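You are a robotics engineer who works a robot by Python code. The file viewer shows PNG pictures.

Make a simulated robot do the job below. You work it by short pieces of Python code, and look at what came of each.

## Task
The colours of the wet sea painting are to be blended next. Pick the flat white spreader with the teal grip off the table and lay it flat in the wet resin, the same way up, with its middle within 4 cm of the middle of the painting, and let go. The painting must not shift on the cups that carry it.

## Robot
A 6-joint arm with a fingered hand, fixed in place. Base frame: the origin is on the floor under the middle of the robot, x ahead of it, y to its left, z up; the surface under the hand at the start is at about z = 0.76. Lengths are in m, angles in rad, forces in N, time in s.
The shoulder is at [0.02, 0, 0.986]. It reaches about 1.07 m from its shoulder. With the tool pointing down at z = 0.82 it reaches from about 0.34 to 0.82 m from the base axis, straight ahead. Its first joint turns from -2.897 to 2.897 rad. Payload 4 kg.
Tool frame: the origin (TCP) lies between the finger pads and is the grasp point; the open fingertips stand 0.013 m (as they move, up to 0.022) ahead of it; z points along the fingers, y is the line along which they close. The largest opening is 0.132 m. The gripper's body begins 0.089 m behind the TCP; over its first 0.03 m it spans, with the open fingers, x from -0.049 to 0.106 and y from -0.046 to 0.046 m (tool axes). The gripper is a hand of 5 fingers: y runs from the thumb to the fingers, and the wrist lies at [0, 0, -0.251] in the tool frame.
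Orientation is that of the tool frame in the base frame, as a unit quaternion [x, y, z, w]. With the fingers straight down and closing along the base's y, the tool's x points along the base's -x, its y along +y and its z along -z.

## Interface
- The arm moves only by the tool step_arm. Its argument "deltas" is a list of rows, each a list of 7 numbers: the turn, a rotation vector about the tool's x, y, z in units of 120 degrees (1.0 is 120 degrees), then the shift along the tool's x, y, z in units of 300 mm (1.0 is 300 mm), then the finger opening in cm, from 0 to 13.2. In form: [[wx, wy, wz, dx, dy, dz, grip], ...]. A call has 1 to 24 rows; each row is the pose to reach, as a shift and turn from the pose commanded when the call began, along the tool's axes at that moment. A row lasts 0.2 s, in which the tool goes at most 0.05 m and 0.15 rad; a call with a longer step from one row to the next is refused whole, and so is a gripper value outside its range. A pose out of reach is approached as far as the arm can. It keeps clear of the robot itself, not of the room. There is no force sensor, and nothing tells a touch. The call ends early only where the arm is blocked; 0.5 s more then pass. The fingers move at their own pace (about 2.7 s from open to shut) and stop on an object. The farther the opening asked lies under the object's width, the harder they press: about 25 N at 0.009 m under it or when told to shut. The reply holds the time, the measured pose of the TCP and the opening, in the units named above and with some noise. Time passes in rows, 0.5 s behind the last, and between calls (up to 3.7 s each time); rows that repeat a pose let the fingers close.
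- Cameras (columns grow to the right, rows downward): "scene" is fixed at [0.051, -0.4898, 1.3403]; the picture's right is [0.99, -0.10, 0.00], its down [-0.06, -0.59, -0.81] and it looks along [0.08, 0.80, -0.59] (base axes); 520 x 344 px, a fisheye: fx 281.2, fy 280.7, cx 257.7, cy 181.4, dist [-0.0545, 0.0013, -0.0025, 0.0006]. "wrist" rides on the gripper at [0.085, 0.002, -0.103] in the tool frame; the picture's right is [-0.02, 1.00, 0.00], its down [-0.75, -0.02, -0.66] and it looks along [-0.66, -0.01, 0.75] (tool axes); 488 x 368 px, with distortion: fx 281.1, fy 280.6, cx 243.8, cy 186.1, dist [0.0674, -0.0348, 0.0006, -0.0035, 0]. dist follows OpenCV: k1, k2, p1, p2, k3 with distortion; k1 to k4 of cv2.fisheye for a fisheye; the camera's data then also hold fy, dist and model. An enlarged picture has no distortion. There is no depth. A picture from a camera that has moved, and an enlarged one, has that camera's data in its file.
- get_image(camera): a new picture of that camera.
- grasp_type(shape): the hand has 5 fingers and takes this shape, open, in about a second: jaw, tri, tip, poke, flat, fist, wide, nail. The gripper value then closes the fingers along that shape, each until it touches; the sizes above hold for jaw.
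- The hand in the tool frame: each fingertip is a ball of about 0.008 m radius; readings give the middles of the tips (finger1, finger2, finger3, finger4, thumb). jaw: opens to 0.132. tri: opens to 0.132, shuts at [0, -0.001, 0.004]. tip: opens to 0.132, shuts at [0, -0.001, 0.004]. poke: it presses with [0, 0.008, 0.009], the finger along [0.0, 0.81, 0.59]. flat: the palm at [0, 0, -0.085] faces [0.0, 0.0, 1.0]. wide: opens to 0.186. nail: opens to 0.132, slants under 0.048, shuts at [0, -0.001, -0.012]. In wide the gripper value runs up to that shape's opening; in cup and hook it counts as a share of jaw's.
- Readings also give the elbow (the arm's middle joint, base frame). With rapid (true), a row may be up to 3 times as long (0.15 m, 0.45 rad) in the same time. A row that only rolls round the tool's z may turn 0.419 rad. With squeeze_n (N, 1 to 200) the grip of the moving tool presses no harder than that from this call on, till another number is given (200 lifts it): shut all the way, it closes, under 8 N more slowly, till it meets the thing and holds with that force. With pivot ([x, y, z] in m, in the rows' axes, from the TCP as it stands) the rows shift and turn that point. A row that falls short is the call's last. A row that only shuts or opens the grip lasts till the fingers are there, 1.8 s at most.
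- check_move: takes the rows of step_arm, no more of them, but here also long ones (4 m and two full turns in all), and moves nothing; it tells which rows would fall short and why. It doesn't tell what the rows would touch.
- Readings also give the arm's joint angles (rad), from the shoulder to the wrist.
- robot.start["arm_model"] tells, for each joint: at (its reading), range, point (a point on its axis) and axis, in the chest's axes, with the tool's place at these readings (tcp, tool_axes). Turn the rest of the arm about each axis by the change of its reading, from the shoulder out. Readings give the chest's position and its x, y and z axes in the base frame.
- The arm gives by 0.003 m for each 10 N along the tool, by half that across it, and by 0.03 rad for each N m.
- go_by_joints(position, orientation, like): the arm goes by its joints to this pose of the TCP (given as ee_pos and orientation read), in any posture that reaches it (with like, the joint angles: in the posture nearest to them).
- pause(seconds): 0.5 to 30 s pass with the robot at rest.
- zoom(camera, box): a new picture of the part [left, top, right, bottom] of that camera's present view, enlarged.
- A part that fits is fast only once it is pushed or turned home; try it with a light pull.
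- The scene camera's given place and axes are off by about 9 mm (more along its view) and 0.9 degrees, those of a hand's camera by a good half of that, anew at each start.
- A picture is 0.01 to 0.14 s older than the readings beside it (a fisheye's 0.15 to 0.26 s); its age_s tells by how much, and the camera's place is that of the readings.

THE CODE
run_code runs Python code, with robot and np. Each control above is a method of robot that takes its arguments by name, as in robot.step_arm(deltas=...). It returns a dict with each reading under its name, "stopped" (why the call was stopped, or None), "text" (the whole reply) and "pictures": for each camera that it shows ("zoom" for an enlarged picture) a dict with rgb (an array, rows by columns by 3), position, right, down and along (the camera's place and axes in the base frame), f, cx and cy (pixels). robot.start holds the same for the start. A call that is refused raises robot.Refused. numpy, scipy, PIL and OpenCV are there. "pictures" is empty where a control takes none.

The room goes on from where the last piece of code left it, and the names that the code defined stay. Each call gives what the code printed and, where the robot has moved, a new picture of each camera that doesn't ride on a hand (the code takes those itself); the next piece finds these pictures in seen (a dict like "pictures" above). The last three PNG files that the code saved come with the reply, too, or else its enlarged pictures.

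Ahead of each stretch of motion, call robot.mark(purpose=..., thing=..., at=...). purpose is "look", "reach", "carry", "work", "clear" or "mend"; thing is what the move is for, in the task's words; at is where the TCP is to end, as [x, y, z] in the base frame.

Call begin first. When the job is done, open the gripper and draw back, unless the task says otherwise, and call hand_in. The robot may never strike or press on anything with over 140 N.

Request:
begin()

```text
The code runs in /workdir/runs/start0.
time: 0.0
ee_pos: [0.5548, -0.2703, 1.0124]
orientation: [0.0, 1.0, 0.0, 0.0]
width: 0.1319
shape: jaw
fingertips: [[0.0354, 0.0745, 0.0051], [0.0118, 0.0735, 0.0049], [-0.0122, 0.0746, 0.0043], [-0.0353, 0.074, 0.0048], [0.0, -0.0756, 0.0025]]
joint angles: [0.468, 0.503, 0.0, 1.464, -0.002, 1.176, -2.037]
elbow: [0.2466, -0.114, 1.3651]
chest position: [0.0003, -0.0002, 0.9854]
chest axes: [[1.0, -0.0002, 0.0], [0.0002, 1.0, 0.0], [0.0, 0.0, 1.0]]
at 0 s; pictures: scene
```

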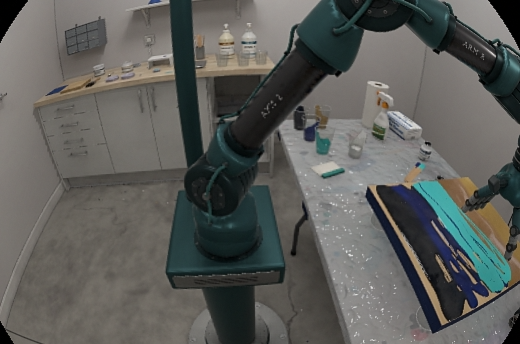

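```python
print(robot.start.keys())
for k,v in robot.start.items():
    if k!='pictures': print(k, v)
from PIL import Image
def save(p,name,s=1):
    im=Image.fromarray(p['rgb'].astype(np.uint8))
    if s!=1: im=im.resize((int(im.width*s),int(im.height*s)),Image.LANCZOS)
    im.save(name)
def info(p): return {k:v for k,v in p.items() if k!='rgb'}
w0=robot.get_image(camera='wrist')['pictures']['wrist']
s0=robot.get_image(camera='scene')['pictures']['scene']
print(info(w0),info(s0))
save(w0,'w0.png',2); save(s0,'s0.png',2.5)
z0=robot.zoom(camera='scene',box=[290,130,380,200])['pictures']['zoom']
print(info(z0),z0['rgb'].shape)
save(z0,'z0.png',2)
```

```text
dict_keys(['stopped', 'text', 'time', 'ee_pos', 'orientation', 'width', 'shape', 'fingertips', 'joint angles', 'elbow', 'chest position', 'chest axes', 'pictures', 'arm_model'])
stopped None
text time: 0.0
ee_pos: [0.5548, -0.2703, 1.0124]
orientation: [0.0, 1.0, 0.0, 0.0]
width: 0.1319
shape: jaw
fingertips: [[0.0354, 0.0745, 0.0051], [0.0118, 0.0735, 0.0049], [-0.0122, 0.0746, 0.0043], [-0.0353, 0.074, 0.0048], [0.0, -0.0756, 0.0025]]
joint angles: [0.468, 0.503, 0.0, 1.464, -0.002, 1.176, -2.037]
elbow: [0.2466, -0.114, 1.3651]
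chest position: [0.0003, -0.0002, 0.9854]
chest axes: [[1.0, -0.0002, 0.0], [0.0002, 1.0, 0.0], [0.0, 0.0, 1.0]]
time 0.0
ee_pos [0.5548, -0.2703, 1.0124]
orientation [0.0, 1.0, 0.0, 0.0]
width 0.1319
shape jaw
fingertips [[0.0354, 0.0745, 0.0051], [0.0118, 0.0735, 0.0049], [-0.0122, 0.0746, 0.0043], [-0.0353, 0.074, 0.0048], [0.0, -0.0756, 0.0025]]
joint angles [0.468, 0.503, 0.0, 1.464, -0.002, 1.176, -2.037]
elbow [0.2466, -0.114, 1.3651]
chest position [0.0003, -0.0002, 0.9854]
chest axes [[1.0, -0.0002, 0.0], [0.0002, 1.0, 0.0], [0.0, 0.0, 1.0]]
arm_model {'at': [0.46757, 0.50178, 0.0, 1.46468, -0.0014, 1.17548, -2.03662], 'range': [[-2.86234, 2.86234], [-1.46608, 2.05949], [0.0, 0.0], [0.03491, 2.56563], [-1.46608, 1.46608], [-2.00713, 2.00713], [-3.00197, 3.00197]], 'point': [[0.02, 0.0, -0.1761], [0.02, 0.0, 0.0], [0.0786, -0.0296, 0.1196], [0.2468, -0.1145, 0.3792], [0.4858, -0.2352, 0.3112], [0.5551, -0.27, 0.2788], [0.5551, -0.27, 0.2088]], 'axis': [[0.0, 0.0, -1.0], [0.4507, 0.8927, 0.0], [0.0, 0.0, 0.0], [0.4507, 0.8927, 0.0], [-0.344, 0.1737, -0.9228], [0.4495, 0.8933, 0.0006], [0.0, 0.0007, -1.0]], 'slides': [False, False, False, False, False, False, False], 'tcp': [0.5551, -0.2698, 0.0274], 'tool_axes': [[-1.0, 0.0004, 0.0], [0.0004, 1.0, 0.0007], [0.0, 0.0007, -1.0]]}
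{'position': array([ 0.4703, -0.2681,  1.1157]), 'right': array([2.110e-02, 9.998e-01, 3.000e-04]), 'down': array([ 0.7523, -0.016 ,  0.6585]), 'along': array([ 0.6584, -0.0137, -0.7525]), 'f': 281.1, 'cx': 243.8, 'cy': 186.1, 'fy': 280.6, 'dist': array([ 0.0674, -0.0348,  0.0006, -0.0035,  0.    ]), 'model': 'radial', 'age_s': 0.085} {'position': array([ 0.051 , -0.4898,  1.3403]), 'right': array([ 0.995 , -0.0999,  0.    ]), 'down': array([-0.059 , -0.5881, -0.8066]), 'along': array([ 0.0805,  0.8026, -0.5911]), 'f': 281.2, 'cx': 257.7, 'cy': 181.4, 'fy': 280.7, 'dist': array([-0.0545,  0.0013, -0.0025,  0.0006]), 'model': 'fisheye', 'age_s': 0.161}
{'position': array([ 0.051 , -0.4898,  1.3403]), 'right': array([ 0.995 , -0.0999,  0.    ]), 'down': array([-0.059 , -0.5881, -0.8066]), 'along': array([ 0.0805,  0.8026, -0.5911]), 'f': 1437.9, 'cx': -166.3, 'cy': 352.6, 'age_s': 0.161} (520, 520, 3)
at 0 s; pictures: w0.png, s0.png, z0.png
```

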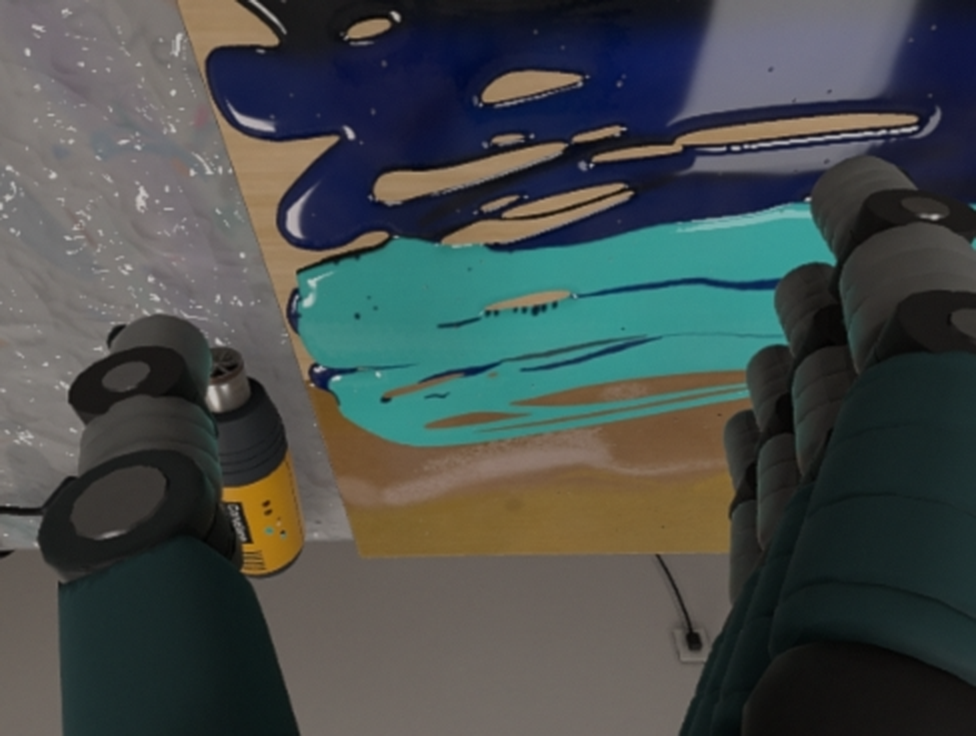

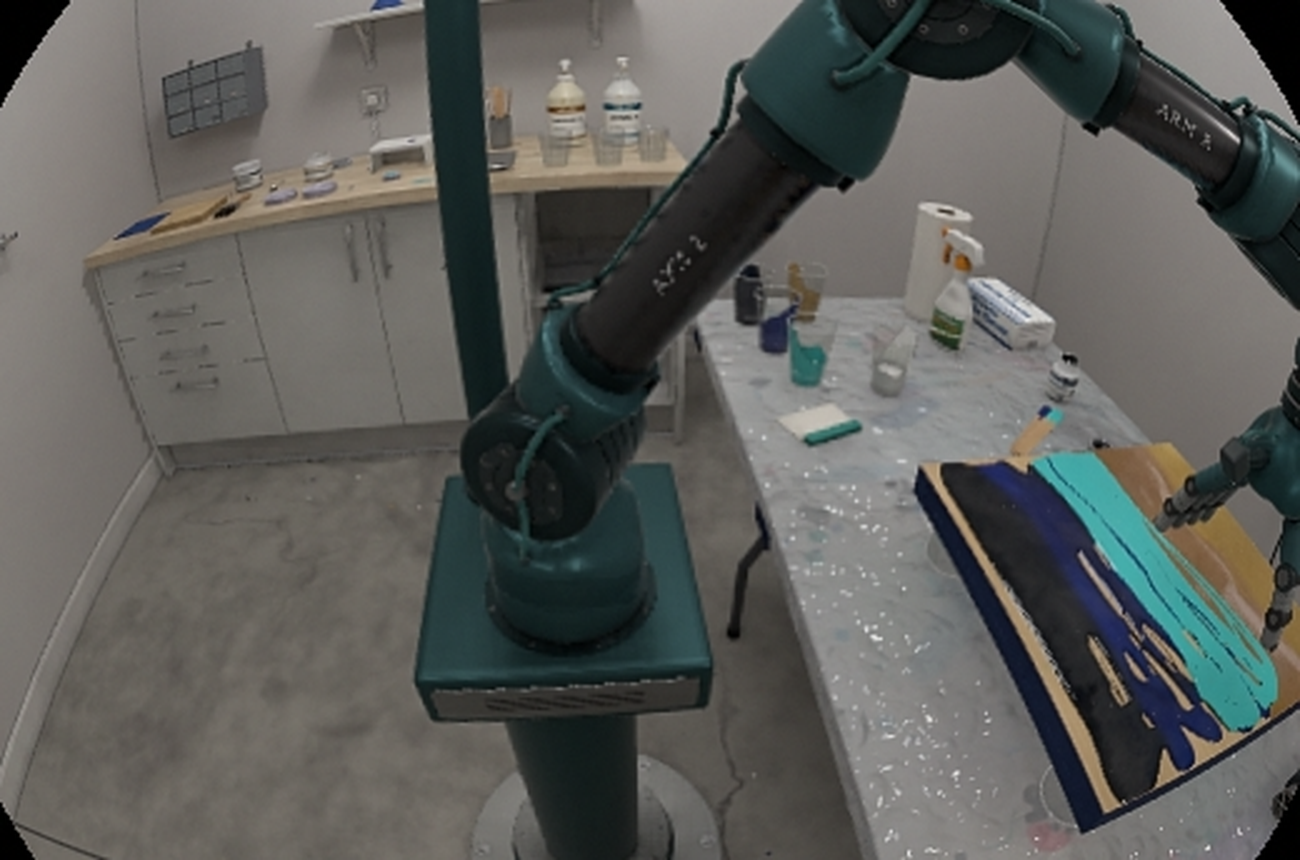

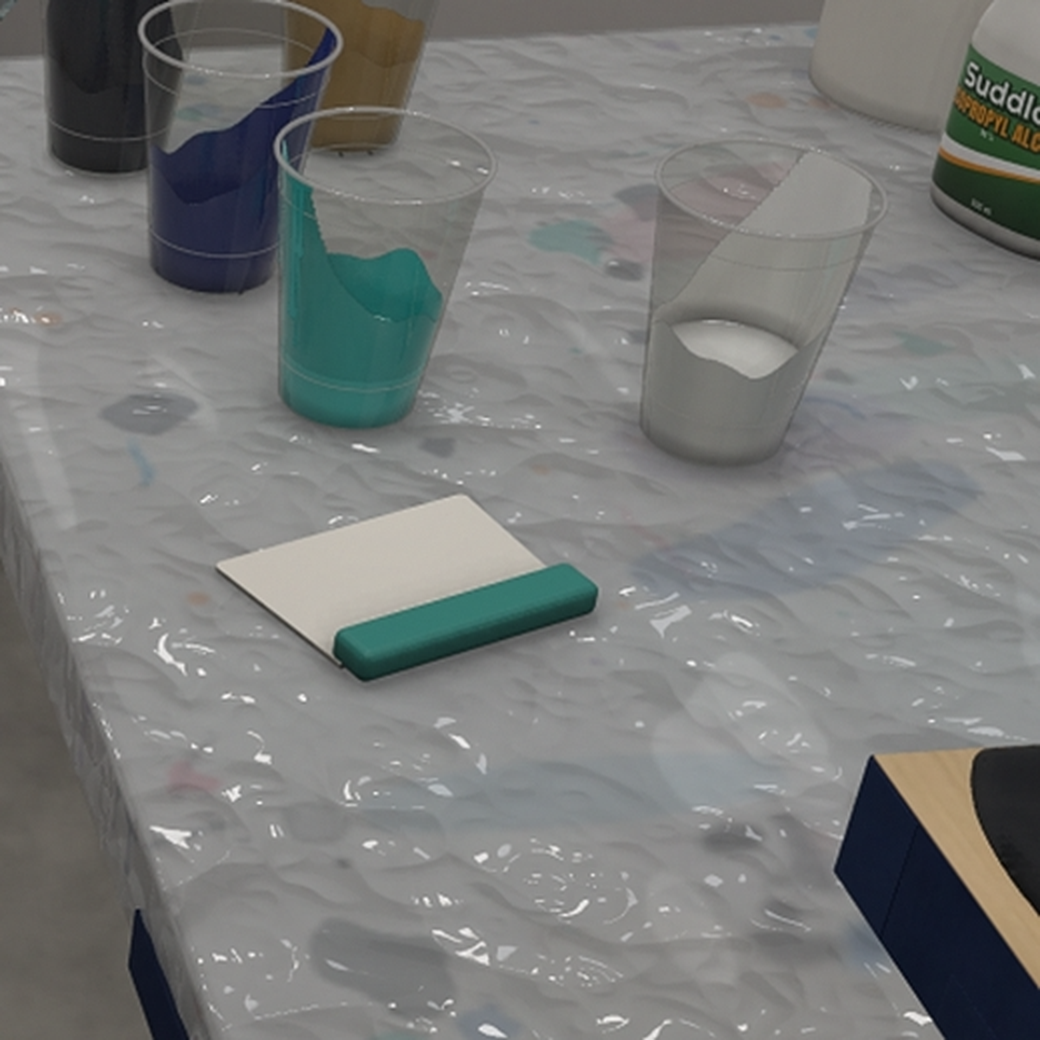

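```python
import cv2
def ray(p,u,v):
    m=p.get('model'); fy=p.get('fy',p['f'])
    K=np.array([[p['f'],0,p['cx']],[0,fy,p['cy']],[0,0,1.]])
    pt=np.array([[[u,v]]],float)
    if m=='fisheye': x,y=cv2.fisheye.undistortPoints(pt,K,np.array(p['dist'],float))[0,0]
    elif m=='radial': x,y=cv2.undistortPoints(pt,K,np.array(p['dist'],float))[0,0]
    else: x,y=(u-p['cx'])/p['f'],(v-p['cy'])/fy
    d=x*np.array(p['right'])+y*np.array(p['down'])+np.array(p['along'])
    return np.array(p['position'],float),d/np.linalg.norm(d)
def onz(p,u,v,z):
    o,d=ray(p,u,v); return o+d*(z-o[2])/d[2]
def proj(p,P):
    P=np.atleast_2d(np.array(P,float))-p['position']
    c=np.stack([P@p['right'],P@p['down'],P@p['along']],1)
    m=p.get('model'); fy=p.get('fy',p['f'])
    K=np.array([[p['f'],0,p['cx']],[0,fy,p['cy']],[0,0,1.]])
    if m=='fisheye': return cv2.fisheye.projectPoints(c[:,None],np.zeros(3),np.zeros(3),K,np.array(p['dist'],float))[0][:,0]
    return cv2.projectPoints(c[:,None],np.zeros(3),np.zeros(3),K,np.array(p['dist'],float) if m=='radial' else np.zeros(5))[0][:,0]
def tri(rs):
    A=np.zeros((3,3));b=np.zeros(3)
    for o,d in rs:
        M=np.eye(3)-np.outer(d,d);A+=M;b+=M@o
    P=np.linalg.solve(A,b)
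    return P,[np.linalg.norm(np.cross(P-o,d)) for o,d in rs]
z1=robot.zoom(camera='scene',box=[305,148,350,193])['pictures']['zoom']; save(z1,'z1.png',2)
z2=robot.zoom(camera='scene',box=[355,155,485,255])['pictures']['zoom']; save(z2,'z2.png',2)
z3=robot.zoom(camera='scene',box=[400,230,520,344])['pictures']['zoom']; save(z3,'z3.png',2)
for z in (z1,z2,z3): print(info(z),z['rgb'].shape)
for uv in [(217,567),(464,493),(340,664),(366,681),(598,606)]:
    print(onz(z0,uv[0]/2,uv[1]/2,0.76))
```

```text
{'position': array([ 0.051 , -0.4898,  1.3403]), 'right': array([ 0.995 , -0.0999,  0.    ]), 'down': array([-0.059 , -0.5881, -0.8066]), 'along': array([ 0.0805,  0.8026, -0.5911]), 'f': 1939.8, 'cx': -239.4, 'cy': 338.7, 'age_s': 0.161} (520, 520, 3)
{'position': array([ 0.051 , -0.4898,  1.3403]), 'right': array([ 0.995 , -0.0999,  0.    ]), 'down': array([-0.059 , -0.5881, -0.8066]), 'along': array([ 0.0805,  0.8026, -0.5911]), 'f': 645.0, 'cx': -235.0, 'cy': 179.5, 'age_s': 0.161} (520, 520, 3)
{'position': array([ 0.051 , -0.4898,  1.3403]), 'right': array([ 0.995 , -0.0999,  0.    ]), 'down': array([-0.059 , -0.5881, -0.8066]), 'along': array([ 0.0805,  0.8026, -0.5911]), 'f': 266.8, 'cx': -52.3, 'cy': -52.3, 'age_s': 0.161} (520, 520, 3)
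[0.33833733 0.36306563 0.76      ]
[0.44450537 0.40351857 0.76      ]
[0.36546812 0.29888759 0.76      ]
[0.37148959 0.28810209 0.76      ]
[0.46773943 0.32465148 0.76      ]
at 0 s; pictures: z1.png, z2.png, z3.png
```

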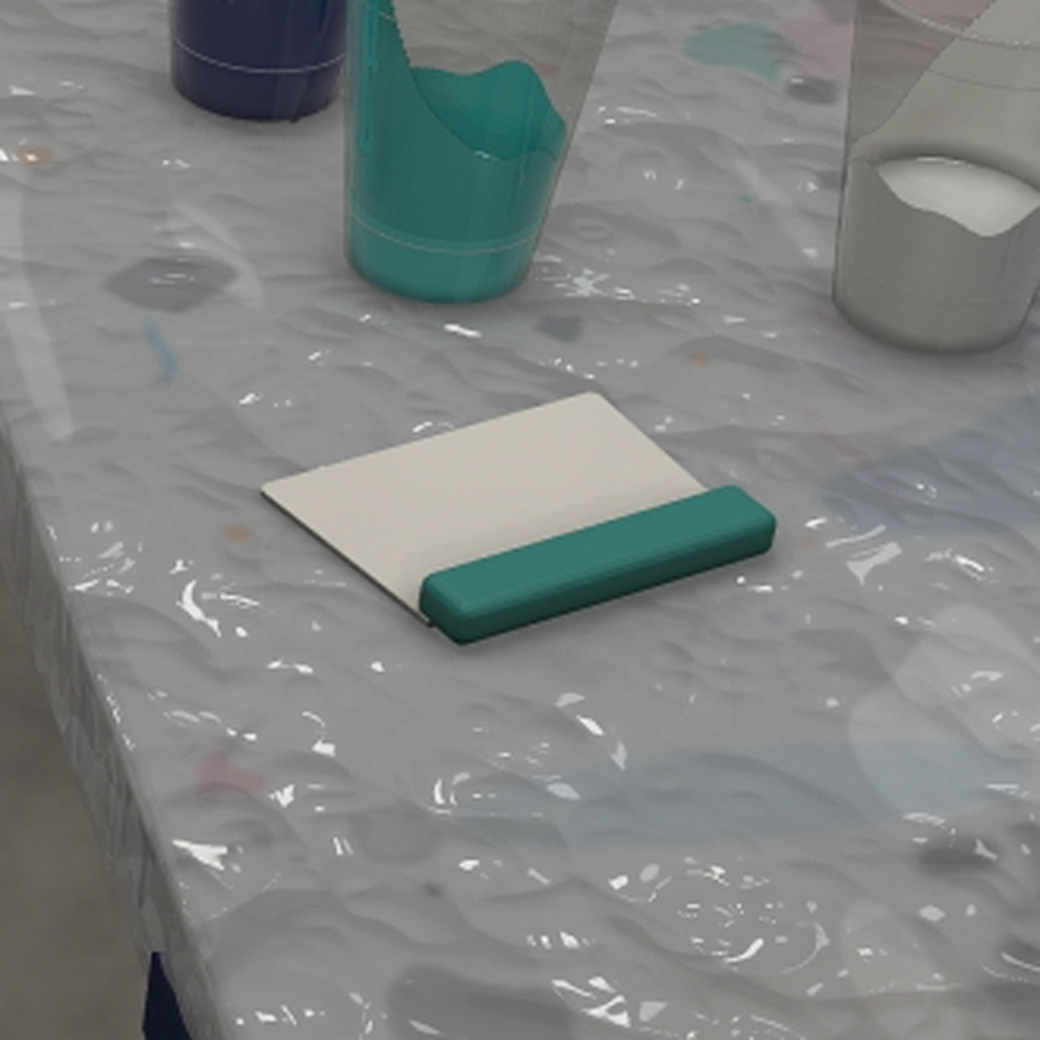

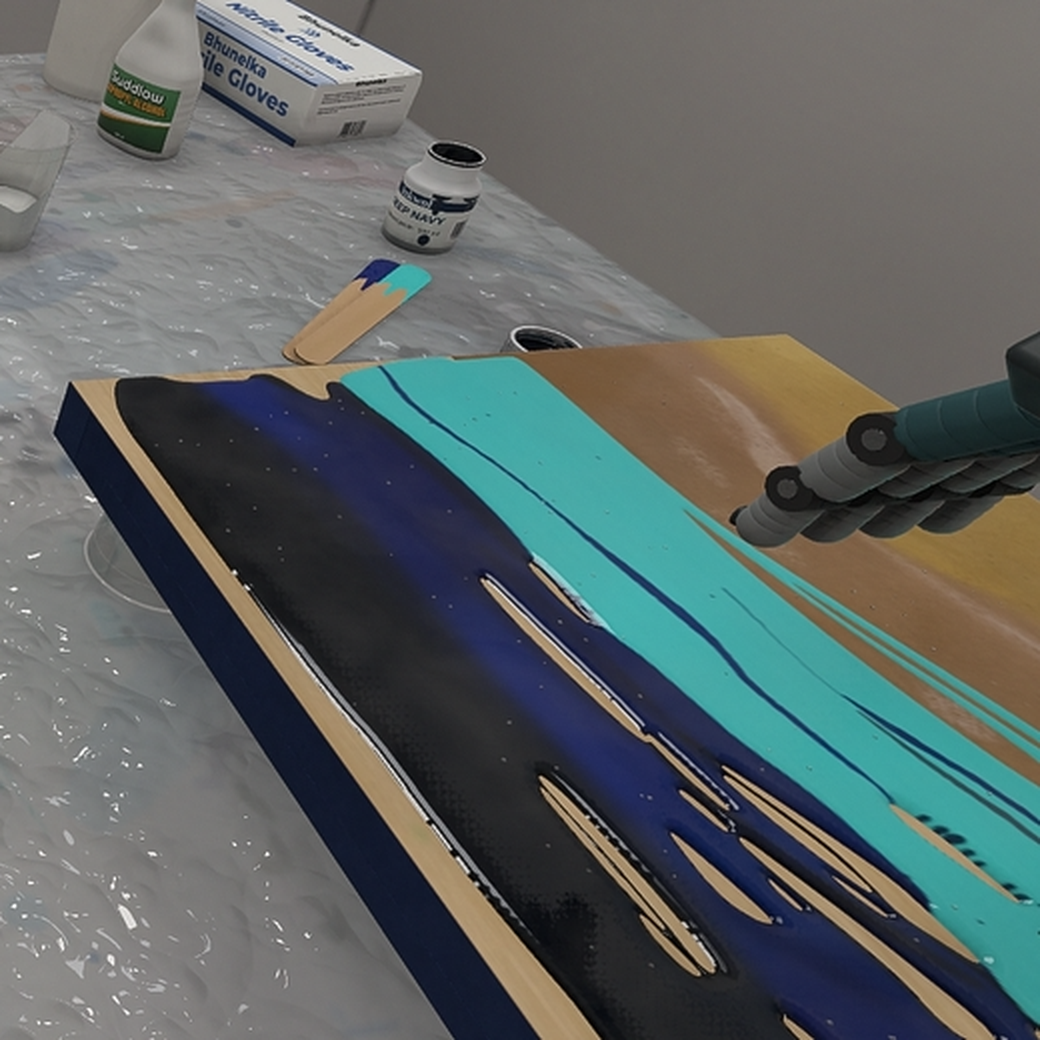

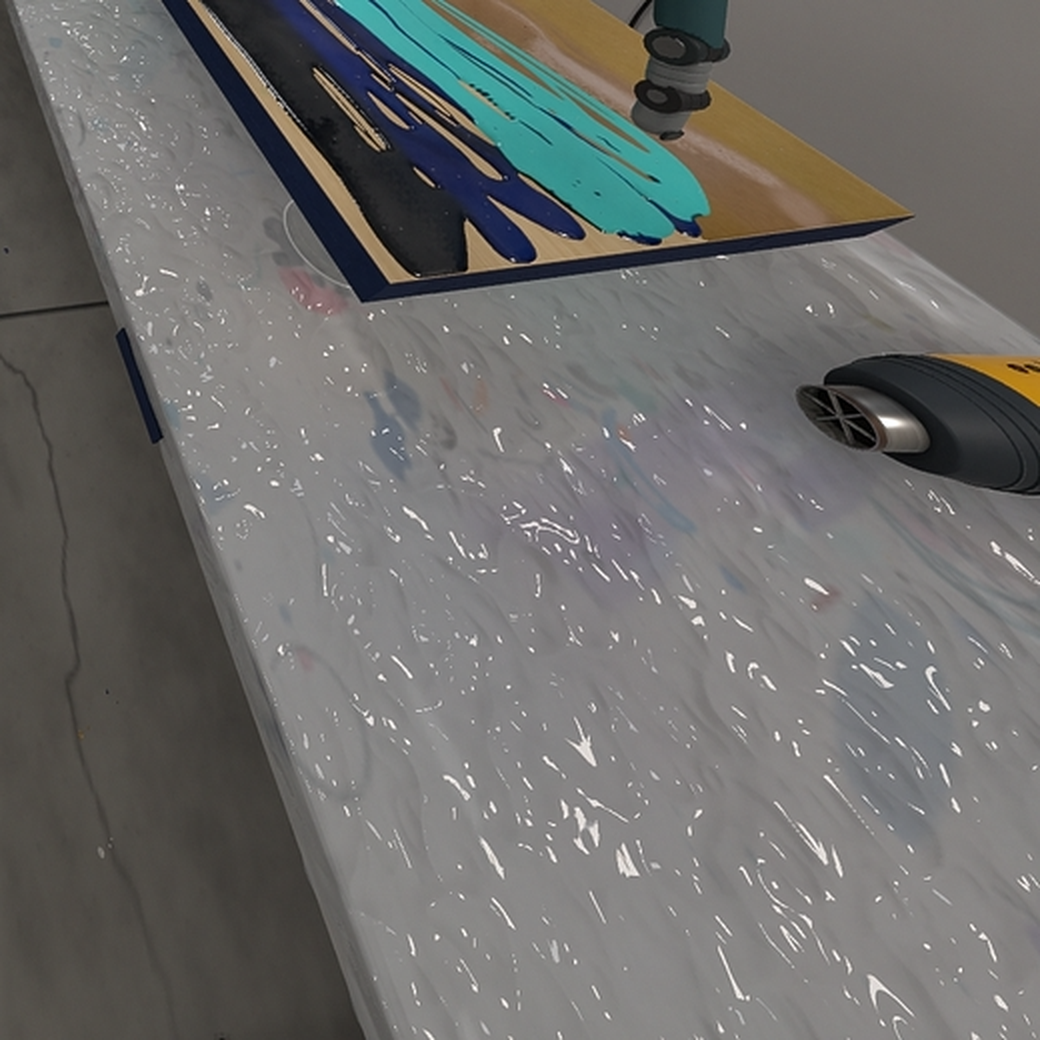

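```python
P,e=tri([ray(w0,360/2-.25,556/2-.25),ray(z3,914/2-.25,216/2-.25)]);print(P,e)
# small dry spot in teal
P,e=tri([ray(w0,572/2-.25,293/2-.25),ray(z2,891/2-.25,804/2-.25)]);print(P,e)
P,e=tri([ray(w0,919/2-.25,120/2-.25),ray(z2,482/2-.25,577/2-.25)]);print(P,e)
P,e=tri([ray(w0,583/2-.25,78/2-.25),ray(z2,674/2-.25,836/2-.25)]);print(P,e)
for z in (0.76,0.85,0.87,0.88,0.89,0.9):
    C=np.array([onz(z2,73/2,381/2,z),onz(z2,787/2,335/2,z),onz(z3,914/2,216/2,z),onz(z3,391/2,284/2,z)])
    print(z,C[:,:2].round(3).tolist(),C.mean(0).round(3),[round(np.linalg.norm(C[i]-C[(i+1)%4]),3) for i in range(4)])
zw=robot.zoom(camera='wrist',box=[100,0,400,300])['pictures']['zoom']; save(zw,'zw.png',2); print(info(zw),zw['rgb'].shape)
```

```text
[ 0.87767036 -0.37860476  0.87676417] [np.float64(0.005551091893093149), np.float64(0.005551091893092948)]
[ 0.61689562 -0.23447983  0.89522407] [np.float64(0.002904804690746009), np.float64(0.002904804690746068)]
[ 0.54335116 -0.10689935  0.89426608] [np.float64(0.0026462429697612757), np.float64(0.0026462429697612757)]
[ 0.52757196 -0.23612974  0.88918689] [np.float64(0.0017514280334636825), np.float64(0.0017514280334635498)]
0.76 [[0.529, 0.23], [1.11, 0.232], [1.1, -0.35], [0.525, -0.351]] [ 0.816 -0.06   0.76 ] [np.float64(0.581), np.float64(0.582), np.float64(0.575), np.float64(0.581)]
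0.85 [[0.455, 0.119], [0.946, 0.12], [0.937, -0.372], [0.451, -0.373]] [ 0.697 -0.127  0.85 ] [np.float64(0.491), np.float64(0.492), np.float64(0.486), np.float64(0.491)]
0.87 [[0.438, 0.094], [0.909, 0.095], [0.901, -0.377], [0.435, -0.377]] [ 0.671 -0.141  0.87 ] [np.float64(0.471), np.float64(0.472), np.float64(0.466), np.float64(0.471)]
0.88 [[0.43, 0.081], [0.891, 0.082], [0.883, -0.379], [0.427, -0.38]] [ 0.658 -0.149  0.88 ] [np.float64(0.461), np.float64(0.462), np.float64(0.456), np.float64(0.461)]
0.89 [[0.422, 0.069], [0.873, 0.07], [0.865, -0.382], [0.418, -0.382]] [ 0.644 -0.156  0.89 ] [np.float64(0.451), np.float64(0.452), np.float64(0.446), np.float64(0.451)]
0.9 [[0.414, 0.057], [0.854, 0.058], [0.847, -0.384], [0.41, -0.385]] [ 0.631 -0.164  0.9  ] [np.float64(0.441), np.float64(0.442), np.float64(0.437), np.float64(0.441)]
{'position': array([ 0.4703, -0.2681,  1.1157]), 'right': array([2.110e-02, 9.998e-01, 3.000e-04]), 'down': array([ 0.7523, -0.016 ,  0.6585]), 'along': array([ 0.6584, -0.0137, -0.7525]), 'f': 354.3, 'cx': 235.4, 'cy': 230.0, 'age_s': 0.085} (372, 488, 3)
at 0 s; pictures: zw.png
```

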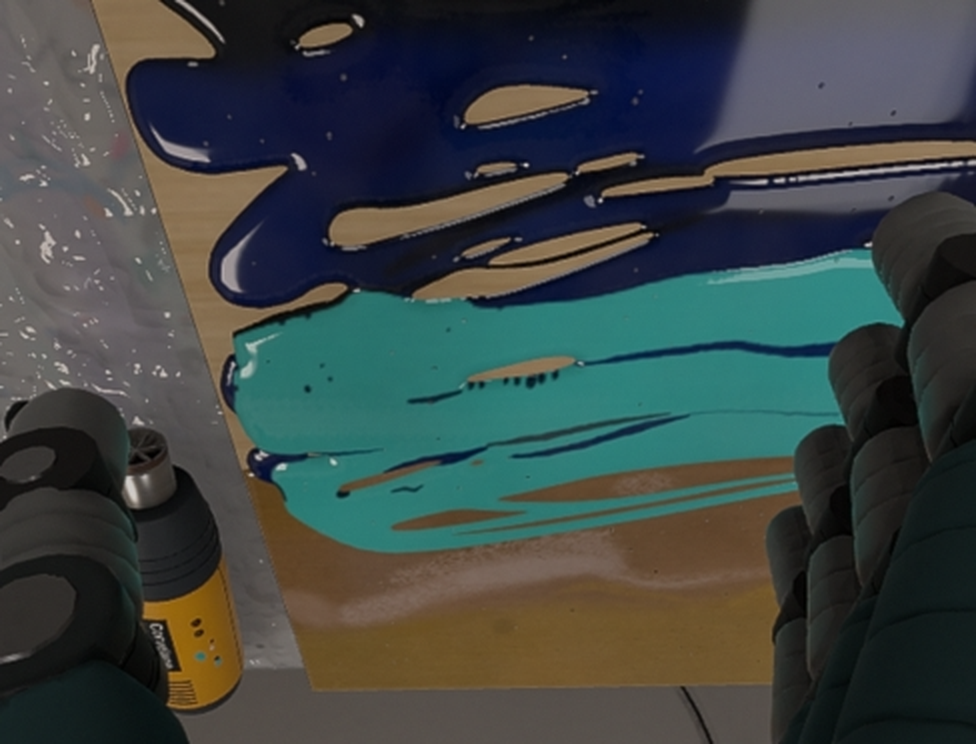

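```python
from scipy.spatial.transform import Rotation as Rot, Slerp
z1b=robot.zoom(camera='scene',box=[318,163,348,183])['pictures']['zoom']; print(info(z1b)); save(z1b,'z1b.png',2.5)
def U(u,v,s=2): return (u+.5)/s-.5,(v+.5)/s-.5
for n,uv,z in [('blade FL',(260,490),.762),('blade FR',(596,390),.762),('blade NL',(429,623),.762),('grip NL bot',(462,646),.76),('grip NR bot',(774,547),.76)]:
    print(n,onz(z1,*U(*uv),z).round(4))
for h in (.010,.012,.014,.016):
    print(h,[onz(z1,*U(*uv),.76+h).round(4).tolist() for uv in [(463,609),(778,517),(738,484),(421,577)]])
for n,p,uv in [('teal cup',z0,(345,395)),('white cup',z0,(712,425))]:
    print(n,onz(p,*U(*uv),.76))
```

```text
{'position': array([ 0.051 , -0.4898,  1.3403]), 'right': array([ 0.995 , -0.0999,  0.    ]), 'down': array([-0.059 , -0.5881, -0.8066]), 'along': array([ 0.0805,  0.8026, -0.5911]), 'f': 1939.8, 'cx': -277.2, 'cy': 320.3, 'age_s': 0.161}
blade FL [0.3367 0.3609 0.762 ]
blade FR [0.4433 0.4013 0.762 ]
blade NL [0.3643 0.2959 0.762 ]
grip NL bot [0.3708 0.2878 0.76  ]
grip NR bot [0.4664 0.3234 0.76  ]
0.01 [[0.3703, 0.2902, 0.77], [0.4653, 0.3229, 0.77], [0.4604, 0.3392, 0.77], [0.3638, 0.3052, 0.77]]
0.012 [[0.3692, 0.2874, 0.772], [0.4639, 0.32, 0.772], [0.459, 0.3363, 0.772], [0.3627, 0.3024, 0.772]]
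0.014 [[0.3681, 0.2847, 0.774], [0.4624, 0.3172, 0.774], [0.4575, 0.3334, 0.774], [0.3616, 0.2996, 0.774]]
0.016 [[0.367, 0.2819, 0.776], [0.461, 0.3143, 0.776], [0.4561, 0.3305, 0.776], [0.3605, 0.2968, 0.776]]
teal cup [0.42079512 0.48046563 0.76      ]
white cup [0.55783859 0.44314398 0.76      ]
at 0 s; pictures: z1b.png
```

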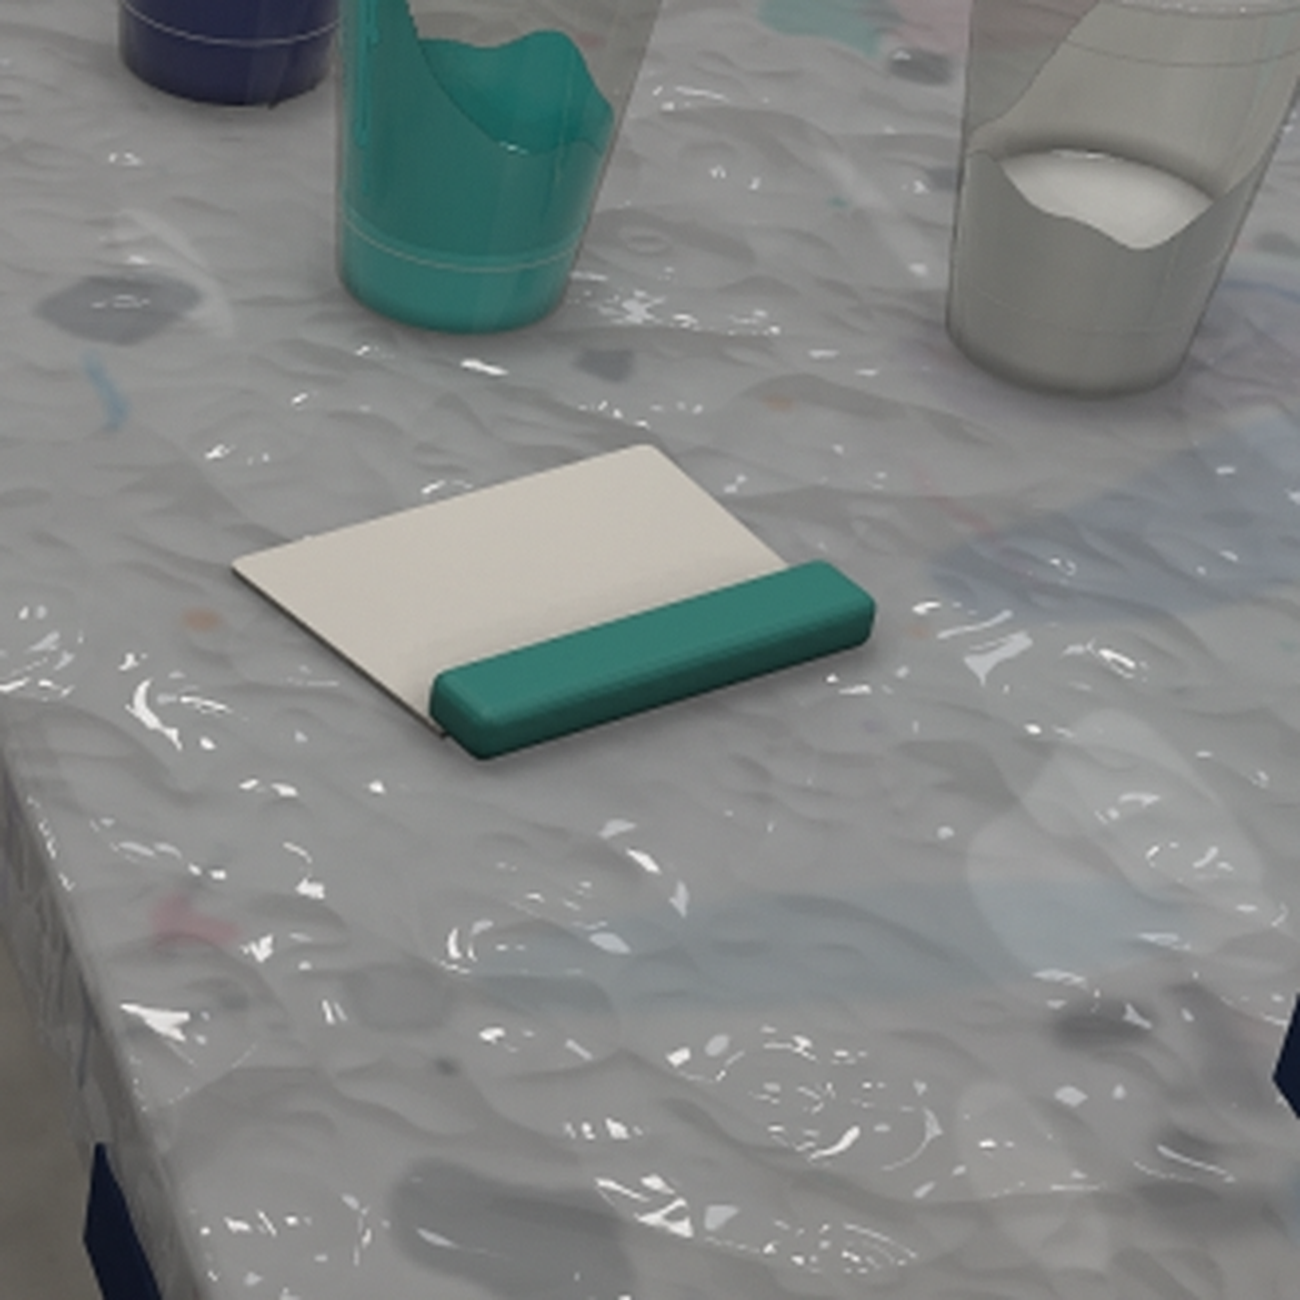

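```python
R0=Rot.from_quat([0,1,0,0])
def Ryaw(deg): return Rot.from_euler('z',deg,degrees=True)*R0
cmd={'p':np.array([0.555,-0.270,1.0126]),'R':R0,'g':13.2}
def rows_for(poses):
    out=[]
    for p,R,g in poses:
        out.append(list((cmd['R'].inv()*R).as_rotvec()/np.radians(120))+list(cmd['R'].inv().apply(np.array(p)-cmd['p'])/0.3)+[float(g)])
    return [[float(x) for x in r] for r in out]
def go(poses,**kw):
    r=robot.step_arm(deltas=rows_for(poses),**kw)
    cmd['p'],cmd['R'],cmd['g']=np.array(poses[-1][0],float),poses[-1][1],poses[-1][2]
    print(r['text']); print('stopped',r['stopped'],'cmd',cmd['p'])
    return r
def bez(ctrl,n,R1,g1,ramp=0.25,rs=(0,1),gs=(0,1)):
    ctrl=np.array(ctrl,float); t=np.linspace(0,1,400); pts=[]
    for tt in t:
        c=ctrl.copy()
        while len(c)>1: c=c[:-1]*(1-tt)+c[1:]*tt
        pts.append(c[0])
    pts=np.array(pts); L=np.r_[0,np.cumsum(np.linalg.norm(np.diff(pts,axis=0),axis=1))]
    u=(np.arange(n)+.5)/n; v=np.minimum(1,np.minimum(u,1-u)/ramp); s=np.cumsum(v)/v.sum()
    sl=Slerp([0,1],Rot.concatenate([cmd['R'],R1])); out=[]
    for si in s:
        p=np.array([np.interp(si*L[-1],L,pts[:,k]) for k in range(3)])
        a=np.clip((si-rs[0])/(rs[1]-rs[0]),0,1); b=np.clip((si-gs[0])/(gs[1]-gs[0]),0,1)
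        out.append((p,sl(a),cmd['g']+(g1-cmd['g'])*b))
    return out
hov=np.array([0.398,0.305,0.875])
ps=bez([cmd['p'],[0.50,0.0,1.03],[0.405,0.28,1.03],hov],20,Ryaw(20.5),7.5)
print(np.array([p for p,_,_ in ps]).round(3))
c=robot.check_move(deltas=rows_for(ps)); print(c['text'])
```

```text
[[ 0.554 -0.266  1.013]
 [ 0.551 -0.253  1.014]
 [ 0.547 -0.232  1.015]
 [ 0.54  -0.202  1.017]
 [ 0.532 -0.164  1.018]
 [ 0.521 -0.121  1.02 ]
 [ 0.511 -0.079  1.02 ]
 [ 0.5   -0.037  1.02 ]
 [ 0.488  0.005  1.019]
 [ 0.477  0.047  1.016]
 [ 0.465  0.089  1.011]
 [ 0.452  0.13   1.005]
 [ 0.44   0.171  0.995]
 [ 0.428  0.21   0.981]
 [ 0.416  0.247  0.961]
 [ 0.407  0.276  0.937]
 [ 0.402  0.293  0.912]
 [ 0.399  0.301  0.892]
 [ 0.398  0.304  0.879]
 [ 0.398  0.305  0.875]]
every row is in reach
fingertips at the last pose, as now bent (base frame): [[0.34, 0.362, 0.871], [0.361, 0.37, 0.871], [0.384, 0.379, 0.871], [0.405, 0.387, 0.871], [0.425, 0.234, 0.873]]
at 0 s; pictures: scene
```

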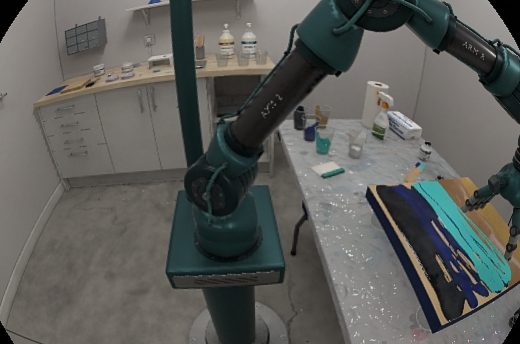

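```python
robot.mark(purpose='reach',thing='flat white spreader with the teal grip',at=[0.414,0.311,0.776])
r=go(ps)
w1=robot.get_image(camera='wrist')['pictures']['wrist']; save(w1,'w1.png',2); print(info(w1))
zw1=robot.zoom(camera='wrist',box=[170,0,420,190])['pictures']['zoom']; save(zw1,'zw1.png',2.5); print(info(zw1))
zs1=robot.zoom(camera='scene',box=[295,115,365,190])['pictures']['zoom']; save(zs1,'zs1.png',2); print(info(zs1))
```

```text
time: 4.5
ee_pos: [0.3987, 0.3048, 0.8763]
orientation: [-0.175, 0.985, 0.0, -0.002]
width: 0.0752
shape: jaw
fingertips: [[0.0349, 0.0446, 0.0047], [0.0124, 0.0446, 0.0055], [-0.012, 0.0446, 0.0051], [-0.0345, 0.0452, 0.0057], [-0.0008, -0.0482, 0.003]]
joint angles: [-0.677, 0.442, 0.0, 2.019, -0.002, 0.684, -1.244]
elbow: [0.201, 0.1459, 1.3801]
joints allow a turn about the tool's z of: [4.189, -1.745]
chest position: [0.0003, -0.0002, 0.9854]
chest axes: [[1.0, 0.0, 0.0], [0.0, 1.0, 0.0], [0.0, 0.0, 1.0]]
stopped None cmd [0.398 0.305 0.875]
{'position': array([0.3185, 0.2773, 0.9797]), 'right': array([-3.257e-01,  9.455e-01,  2.000e-04]), 'down': array([0.7146, 0.2461, 0.6549]), 'along': array([ 0.6192,  0.2133, -0.7557]), 'f': 281.1, 'cx': 243.8, 'cy': 186.1, 'fy': 280.6, 'dist': array([ 0.0674, -0.0348,  0.0006, -0.0035,  0.    ]), 'model': 'radial', 'age_s': 0.085}
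{'position': array([0.3185, 0.2773, 0.9797]), 'right': array([-3.257e-01,  9.455e-01,  2.000e-04]), 'down': array([0.7146, 0.2461, 0.6549]), 'along': array([ 0.6192,  0.2133, -0.7557]), 'f': 555.3, 'cx': 144.7, 'cy': 362.6, 'age_s': 0.085}
{'position': array([ 0.051 , -0.4898,  1.3403]), 'right': array([ 0.995 , -0.0999,  0.    ]), 'down': array([-0.059 , -0.5881, -0.8066]), 'along': array([ 0.0805,  0.8026, -0.5911]), 'f': 1793.1, 'cx': -231.8, 'cy': 461.2, 'age_s': 0.161}
at 4 s; pictures: scene, w1.png, zw1.png, zs1.png
```

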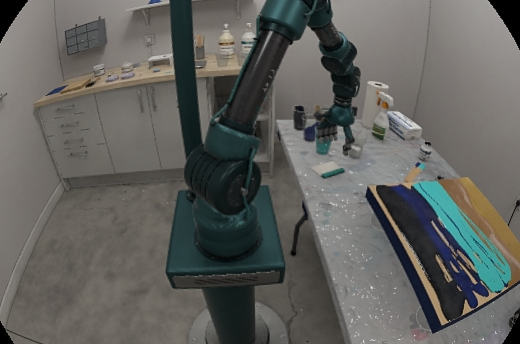

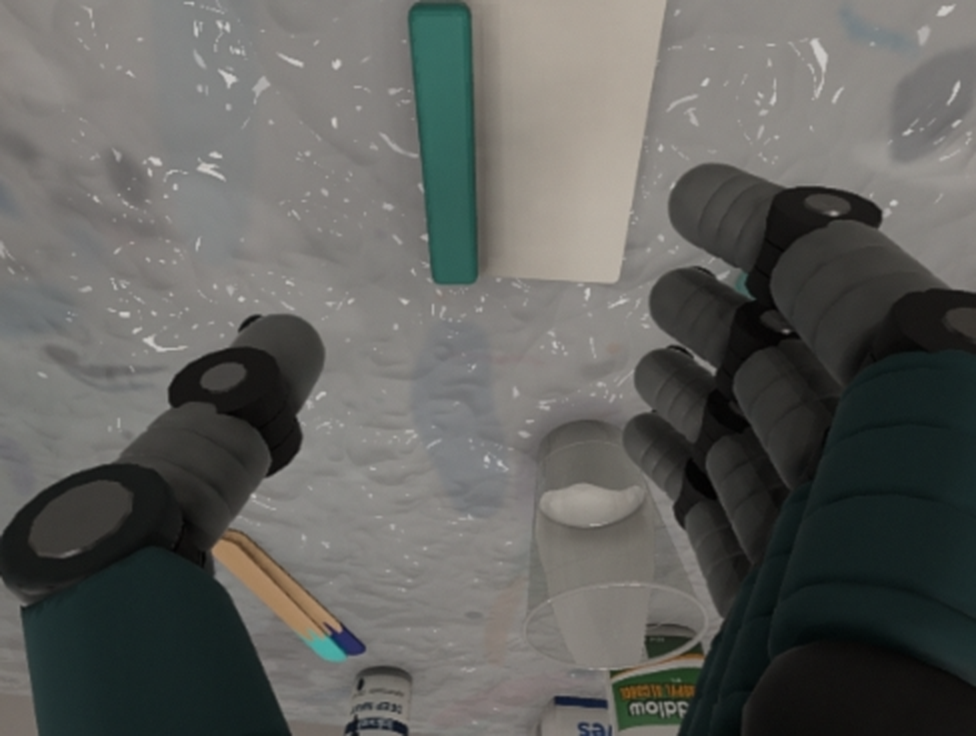

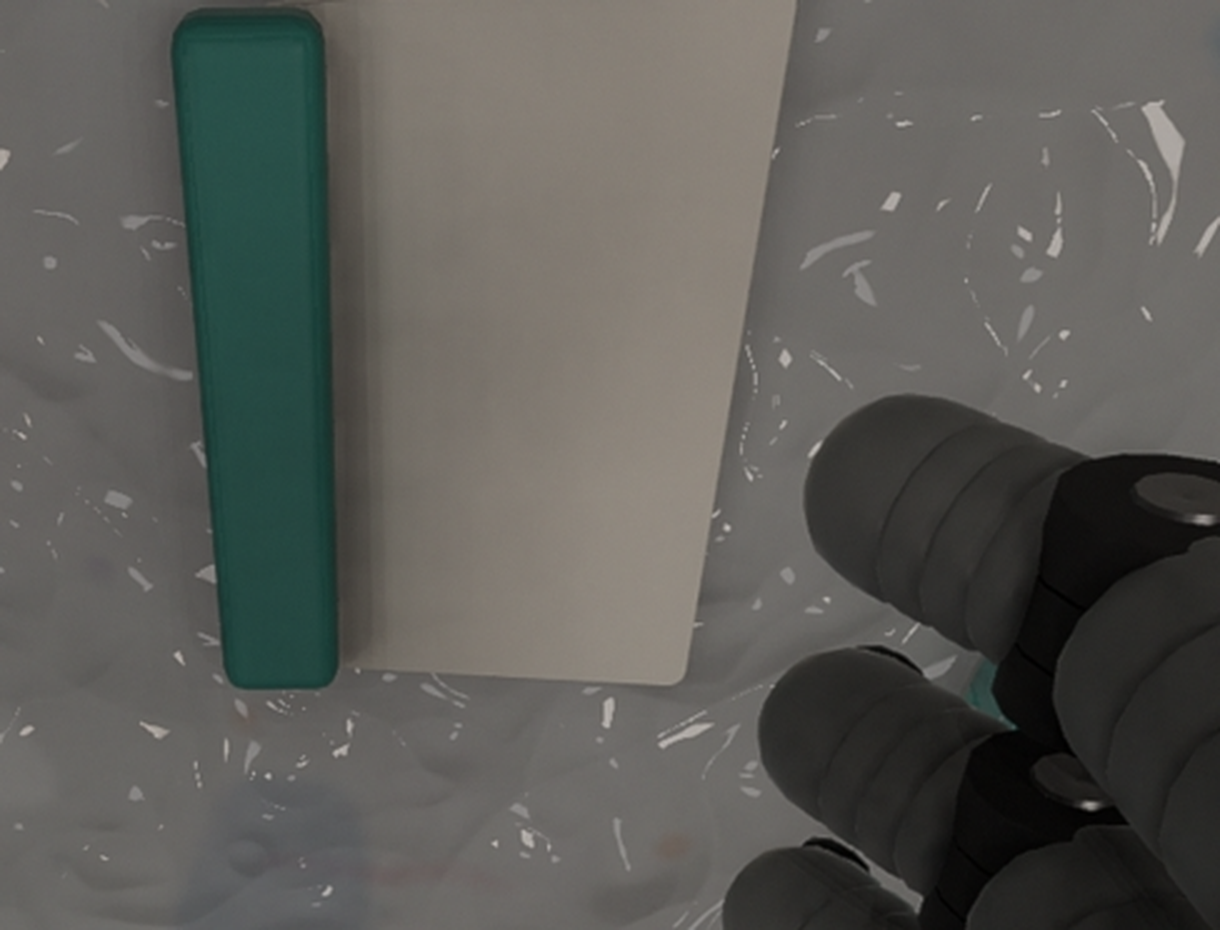

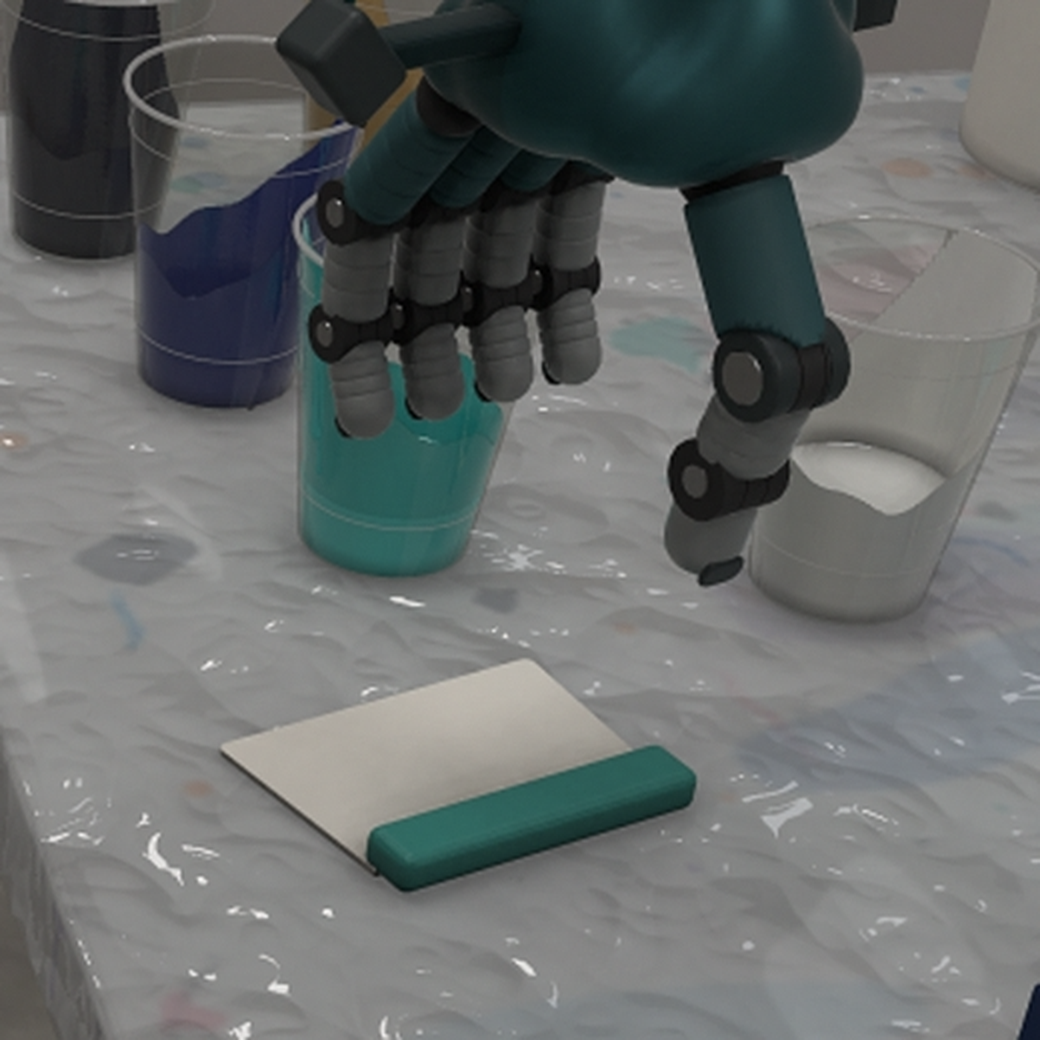

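```python
def tips(r):
    return np.array(r['ee_pos'])+Rot.from_quat(r['orientation']).apply(np.array(r['fingertips']))
r1=r
def overlay(p,pts,name,s=2,rad=0.008,lines=None):
    im=cv2.resize(p['rgb'].astype(np.uint8),None,fx=s,fy=s,interpolation=cv2.INTER_CUBIC)
    for P in pts:
        d=P-p['position']; a=np.cross(d,[0.1,0.2,1]); a/=np.linalg.norm(a); b=np.cross(d,a); b/=np.linalg.norm(b)
        c=proj(p,[P+rad*(np.cos(t)*a+np.sin(t)*b) for t in np.linspace(0,2*np.pi,40)])
        cv2.polylines(im,[((c+.5)*s-.5).round().astype(np.int32)],True,(255,0,0),1)
    for L in (lines or []):
        c=proj(p,L); cv2.polylines(im,[((c+.5)*s-.5).round().astype(np.int32)],True,(255,255,0),1)
    Image.fromarray(im).save(name)
print((proj(zs1,tips(r1))+.5)*2-.5)
print((proj(w1,tips(r1))+.5)*2-.5)
overlay(zs1,tips(r1),'o1.png'); overlay(w1,tips(r1),'o2.png',2.5)
print(tri([ray(zw1,*U(686,687,2.5)),ray(zs1,*U(529,656))]))
for n,uv,z in [('NL',(172,22),.771),('NR',(322,20),.771),('FL',(226,689),.771),('FR',(337,689),.771),('blade',(686,687),.762)]:
    print(n,onz(zw1,*U(*uv,2.5),z).round(4))
```

```text
[[340.34278886 458.72903341]
 [408.09253856 443.98169923]
 [480.9823993  424.15265161]
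 [545.10285668 408.37230479]
 [676.80543016 584.16967714]]
[[706.47413506 204.71851261]
 [681.56603735 297.29427598]
 [662.13189369 378.14110614]
 [649.27177228 435.87034088]
 [287.69228349 354.94715693]]
(array([0.42314344, 0.3680683 , 0.7822955 ]), [np.float64(0.005352839334057578), np.float64(0.005352839334057553)])
NL [0.3555 0.2642 0.771 ]
NR [0.3491 0.2824 0.771 ]
FL [0.4495 0.2971 0.771 ]
FR [0.4431 0.3155 0.771 ]
blade [0.4274 0.3772 0.762 ]
at 4 s; pictures: o1.png, o2.png
```

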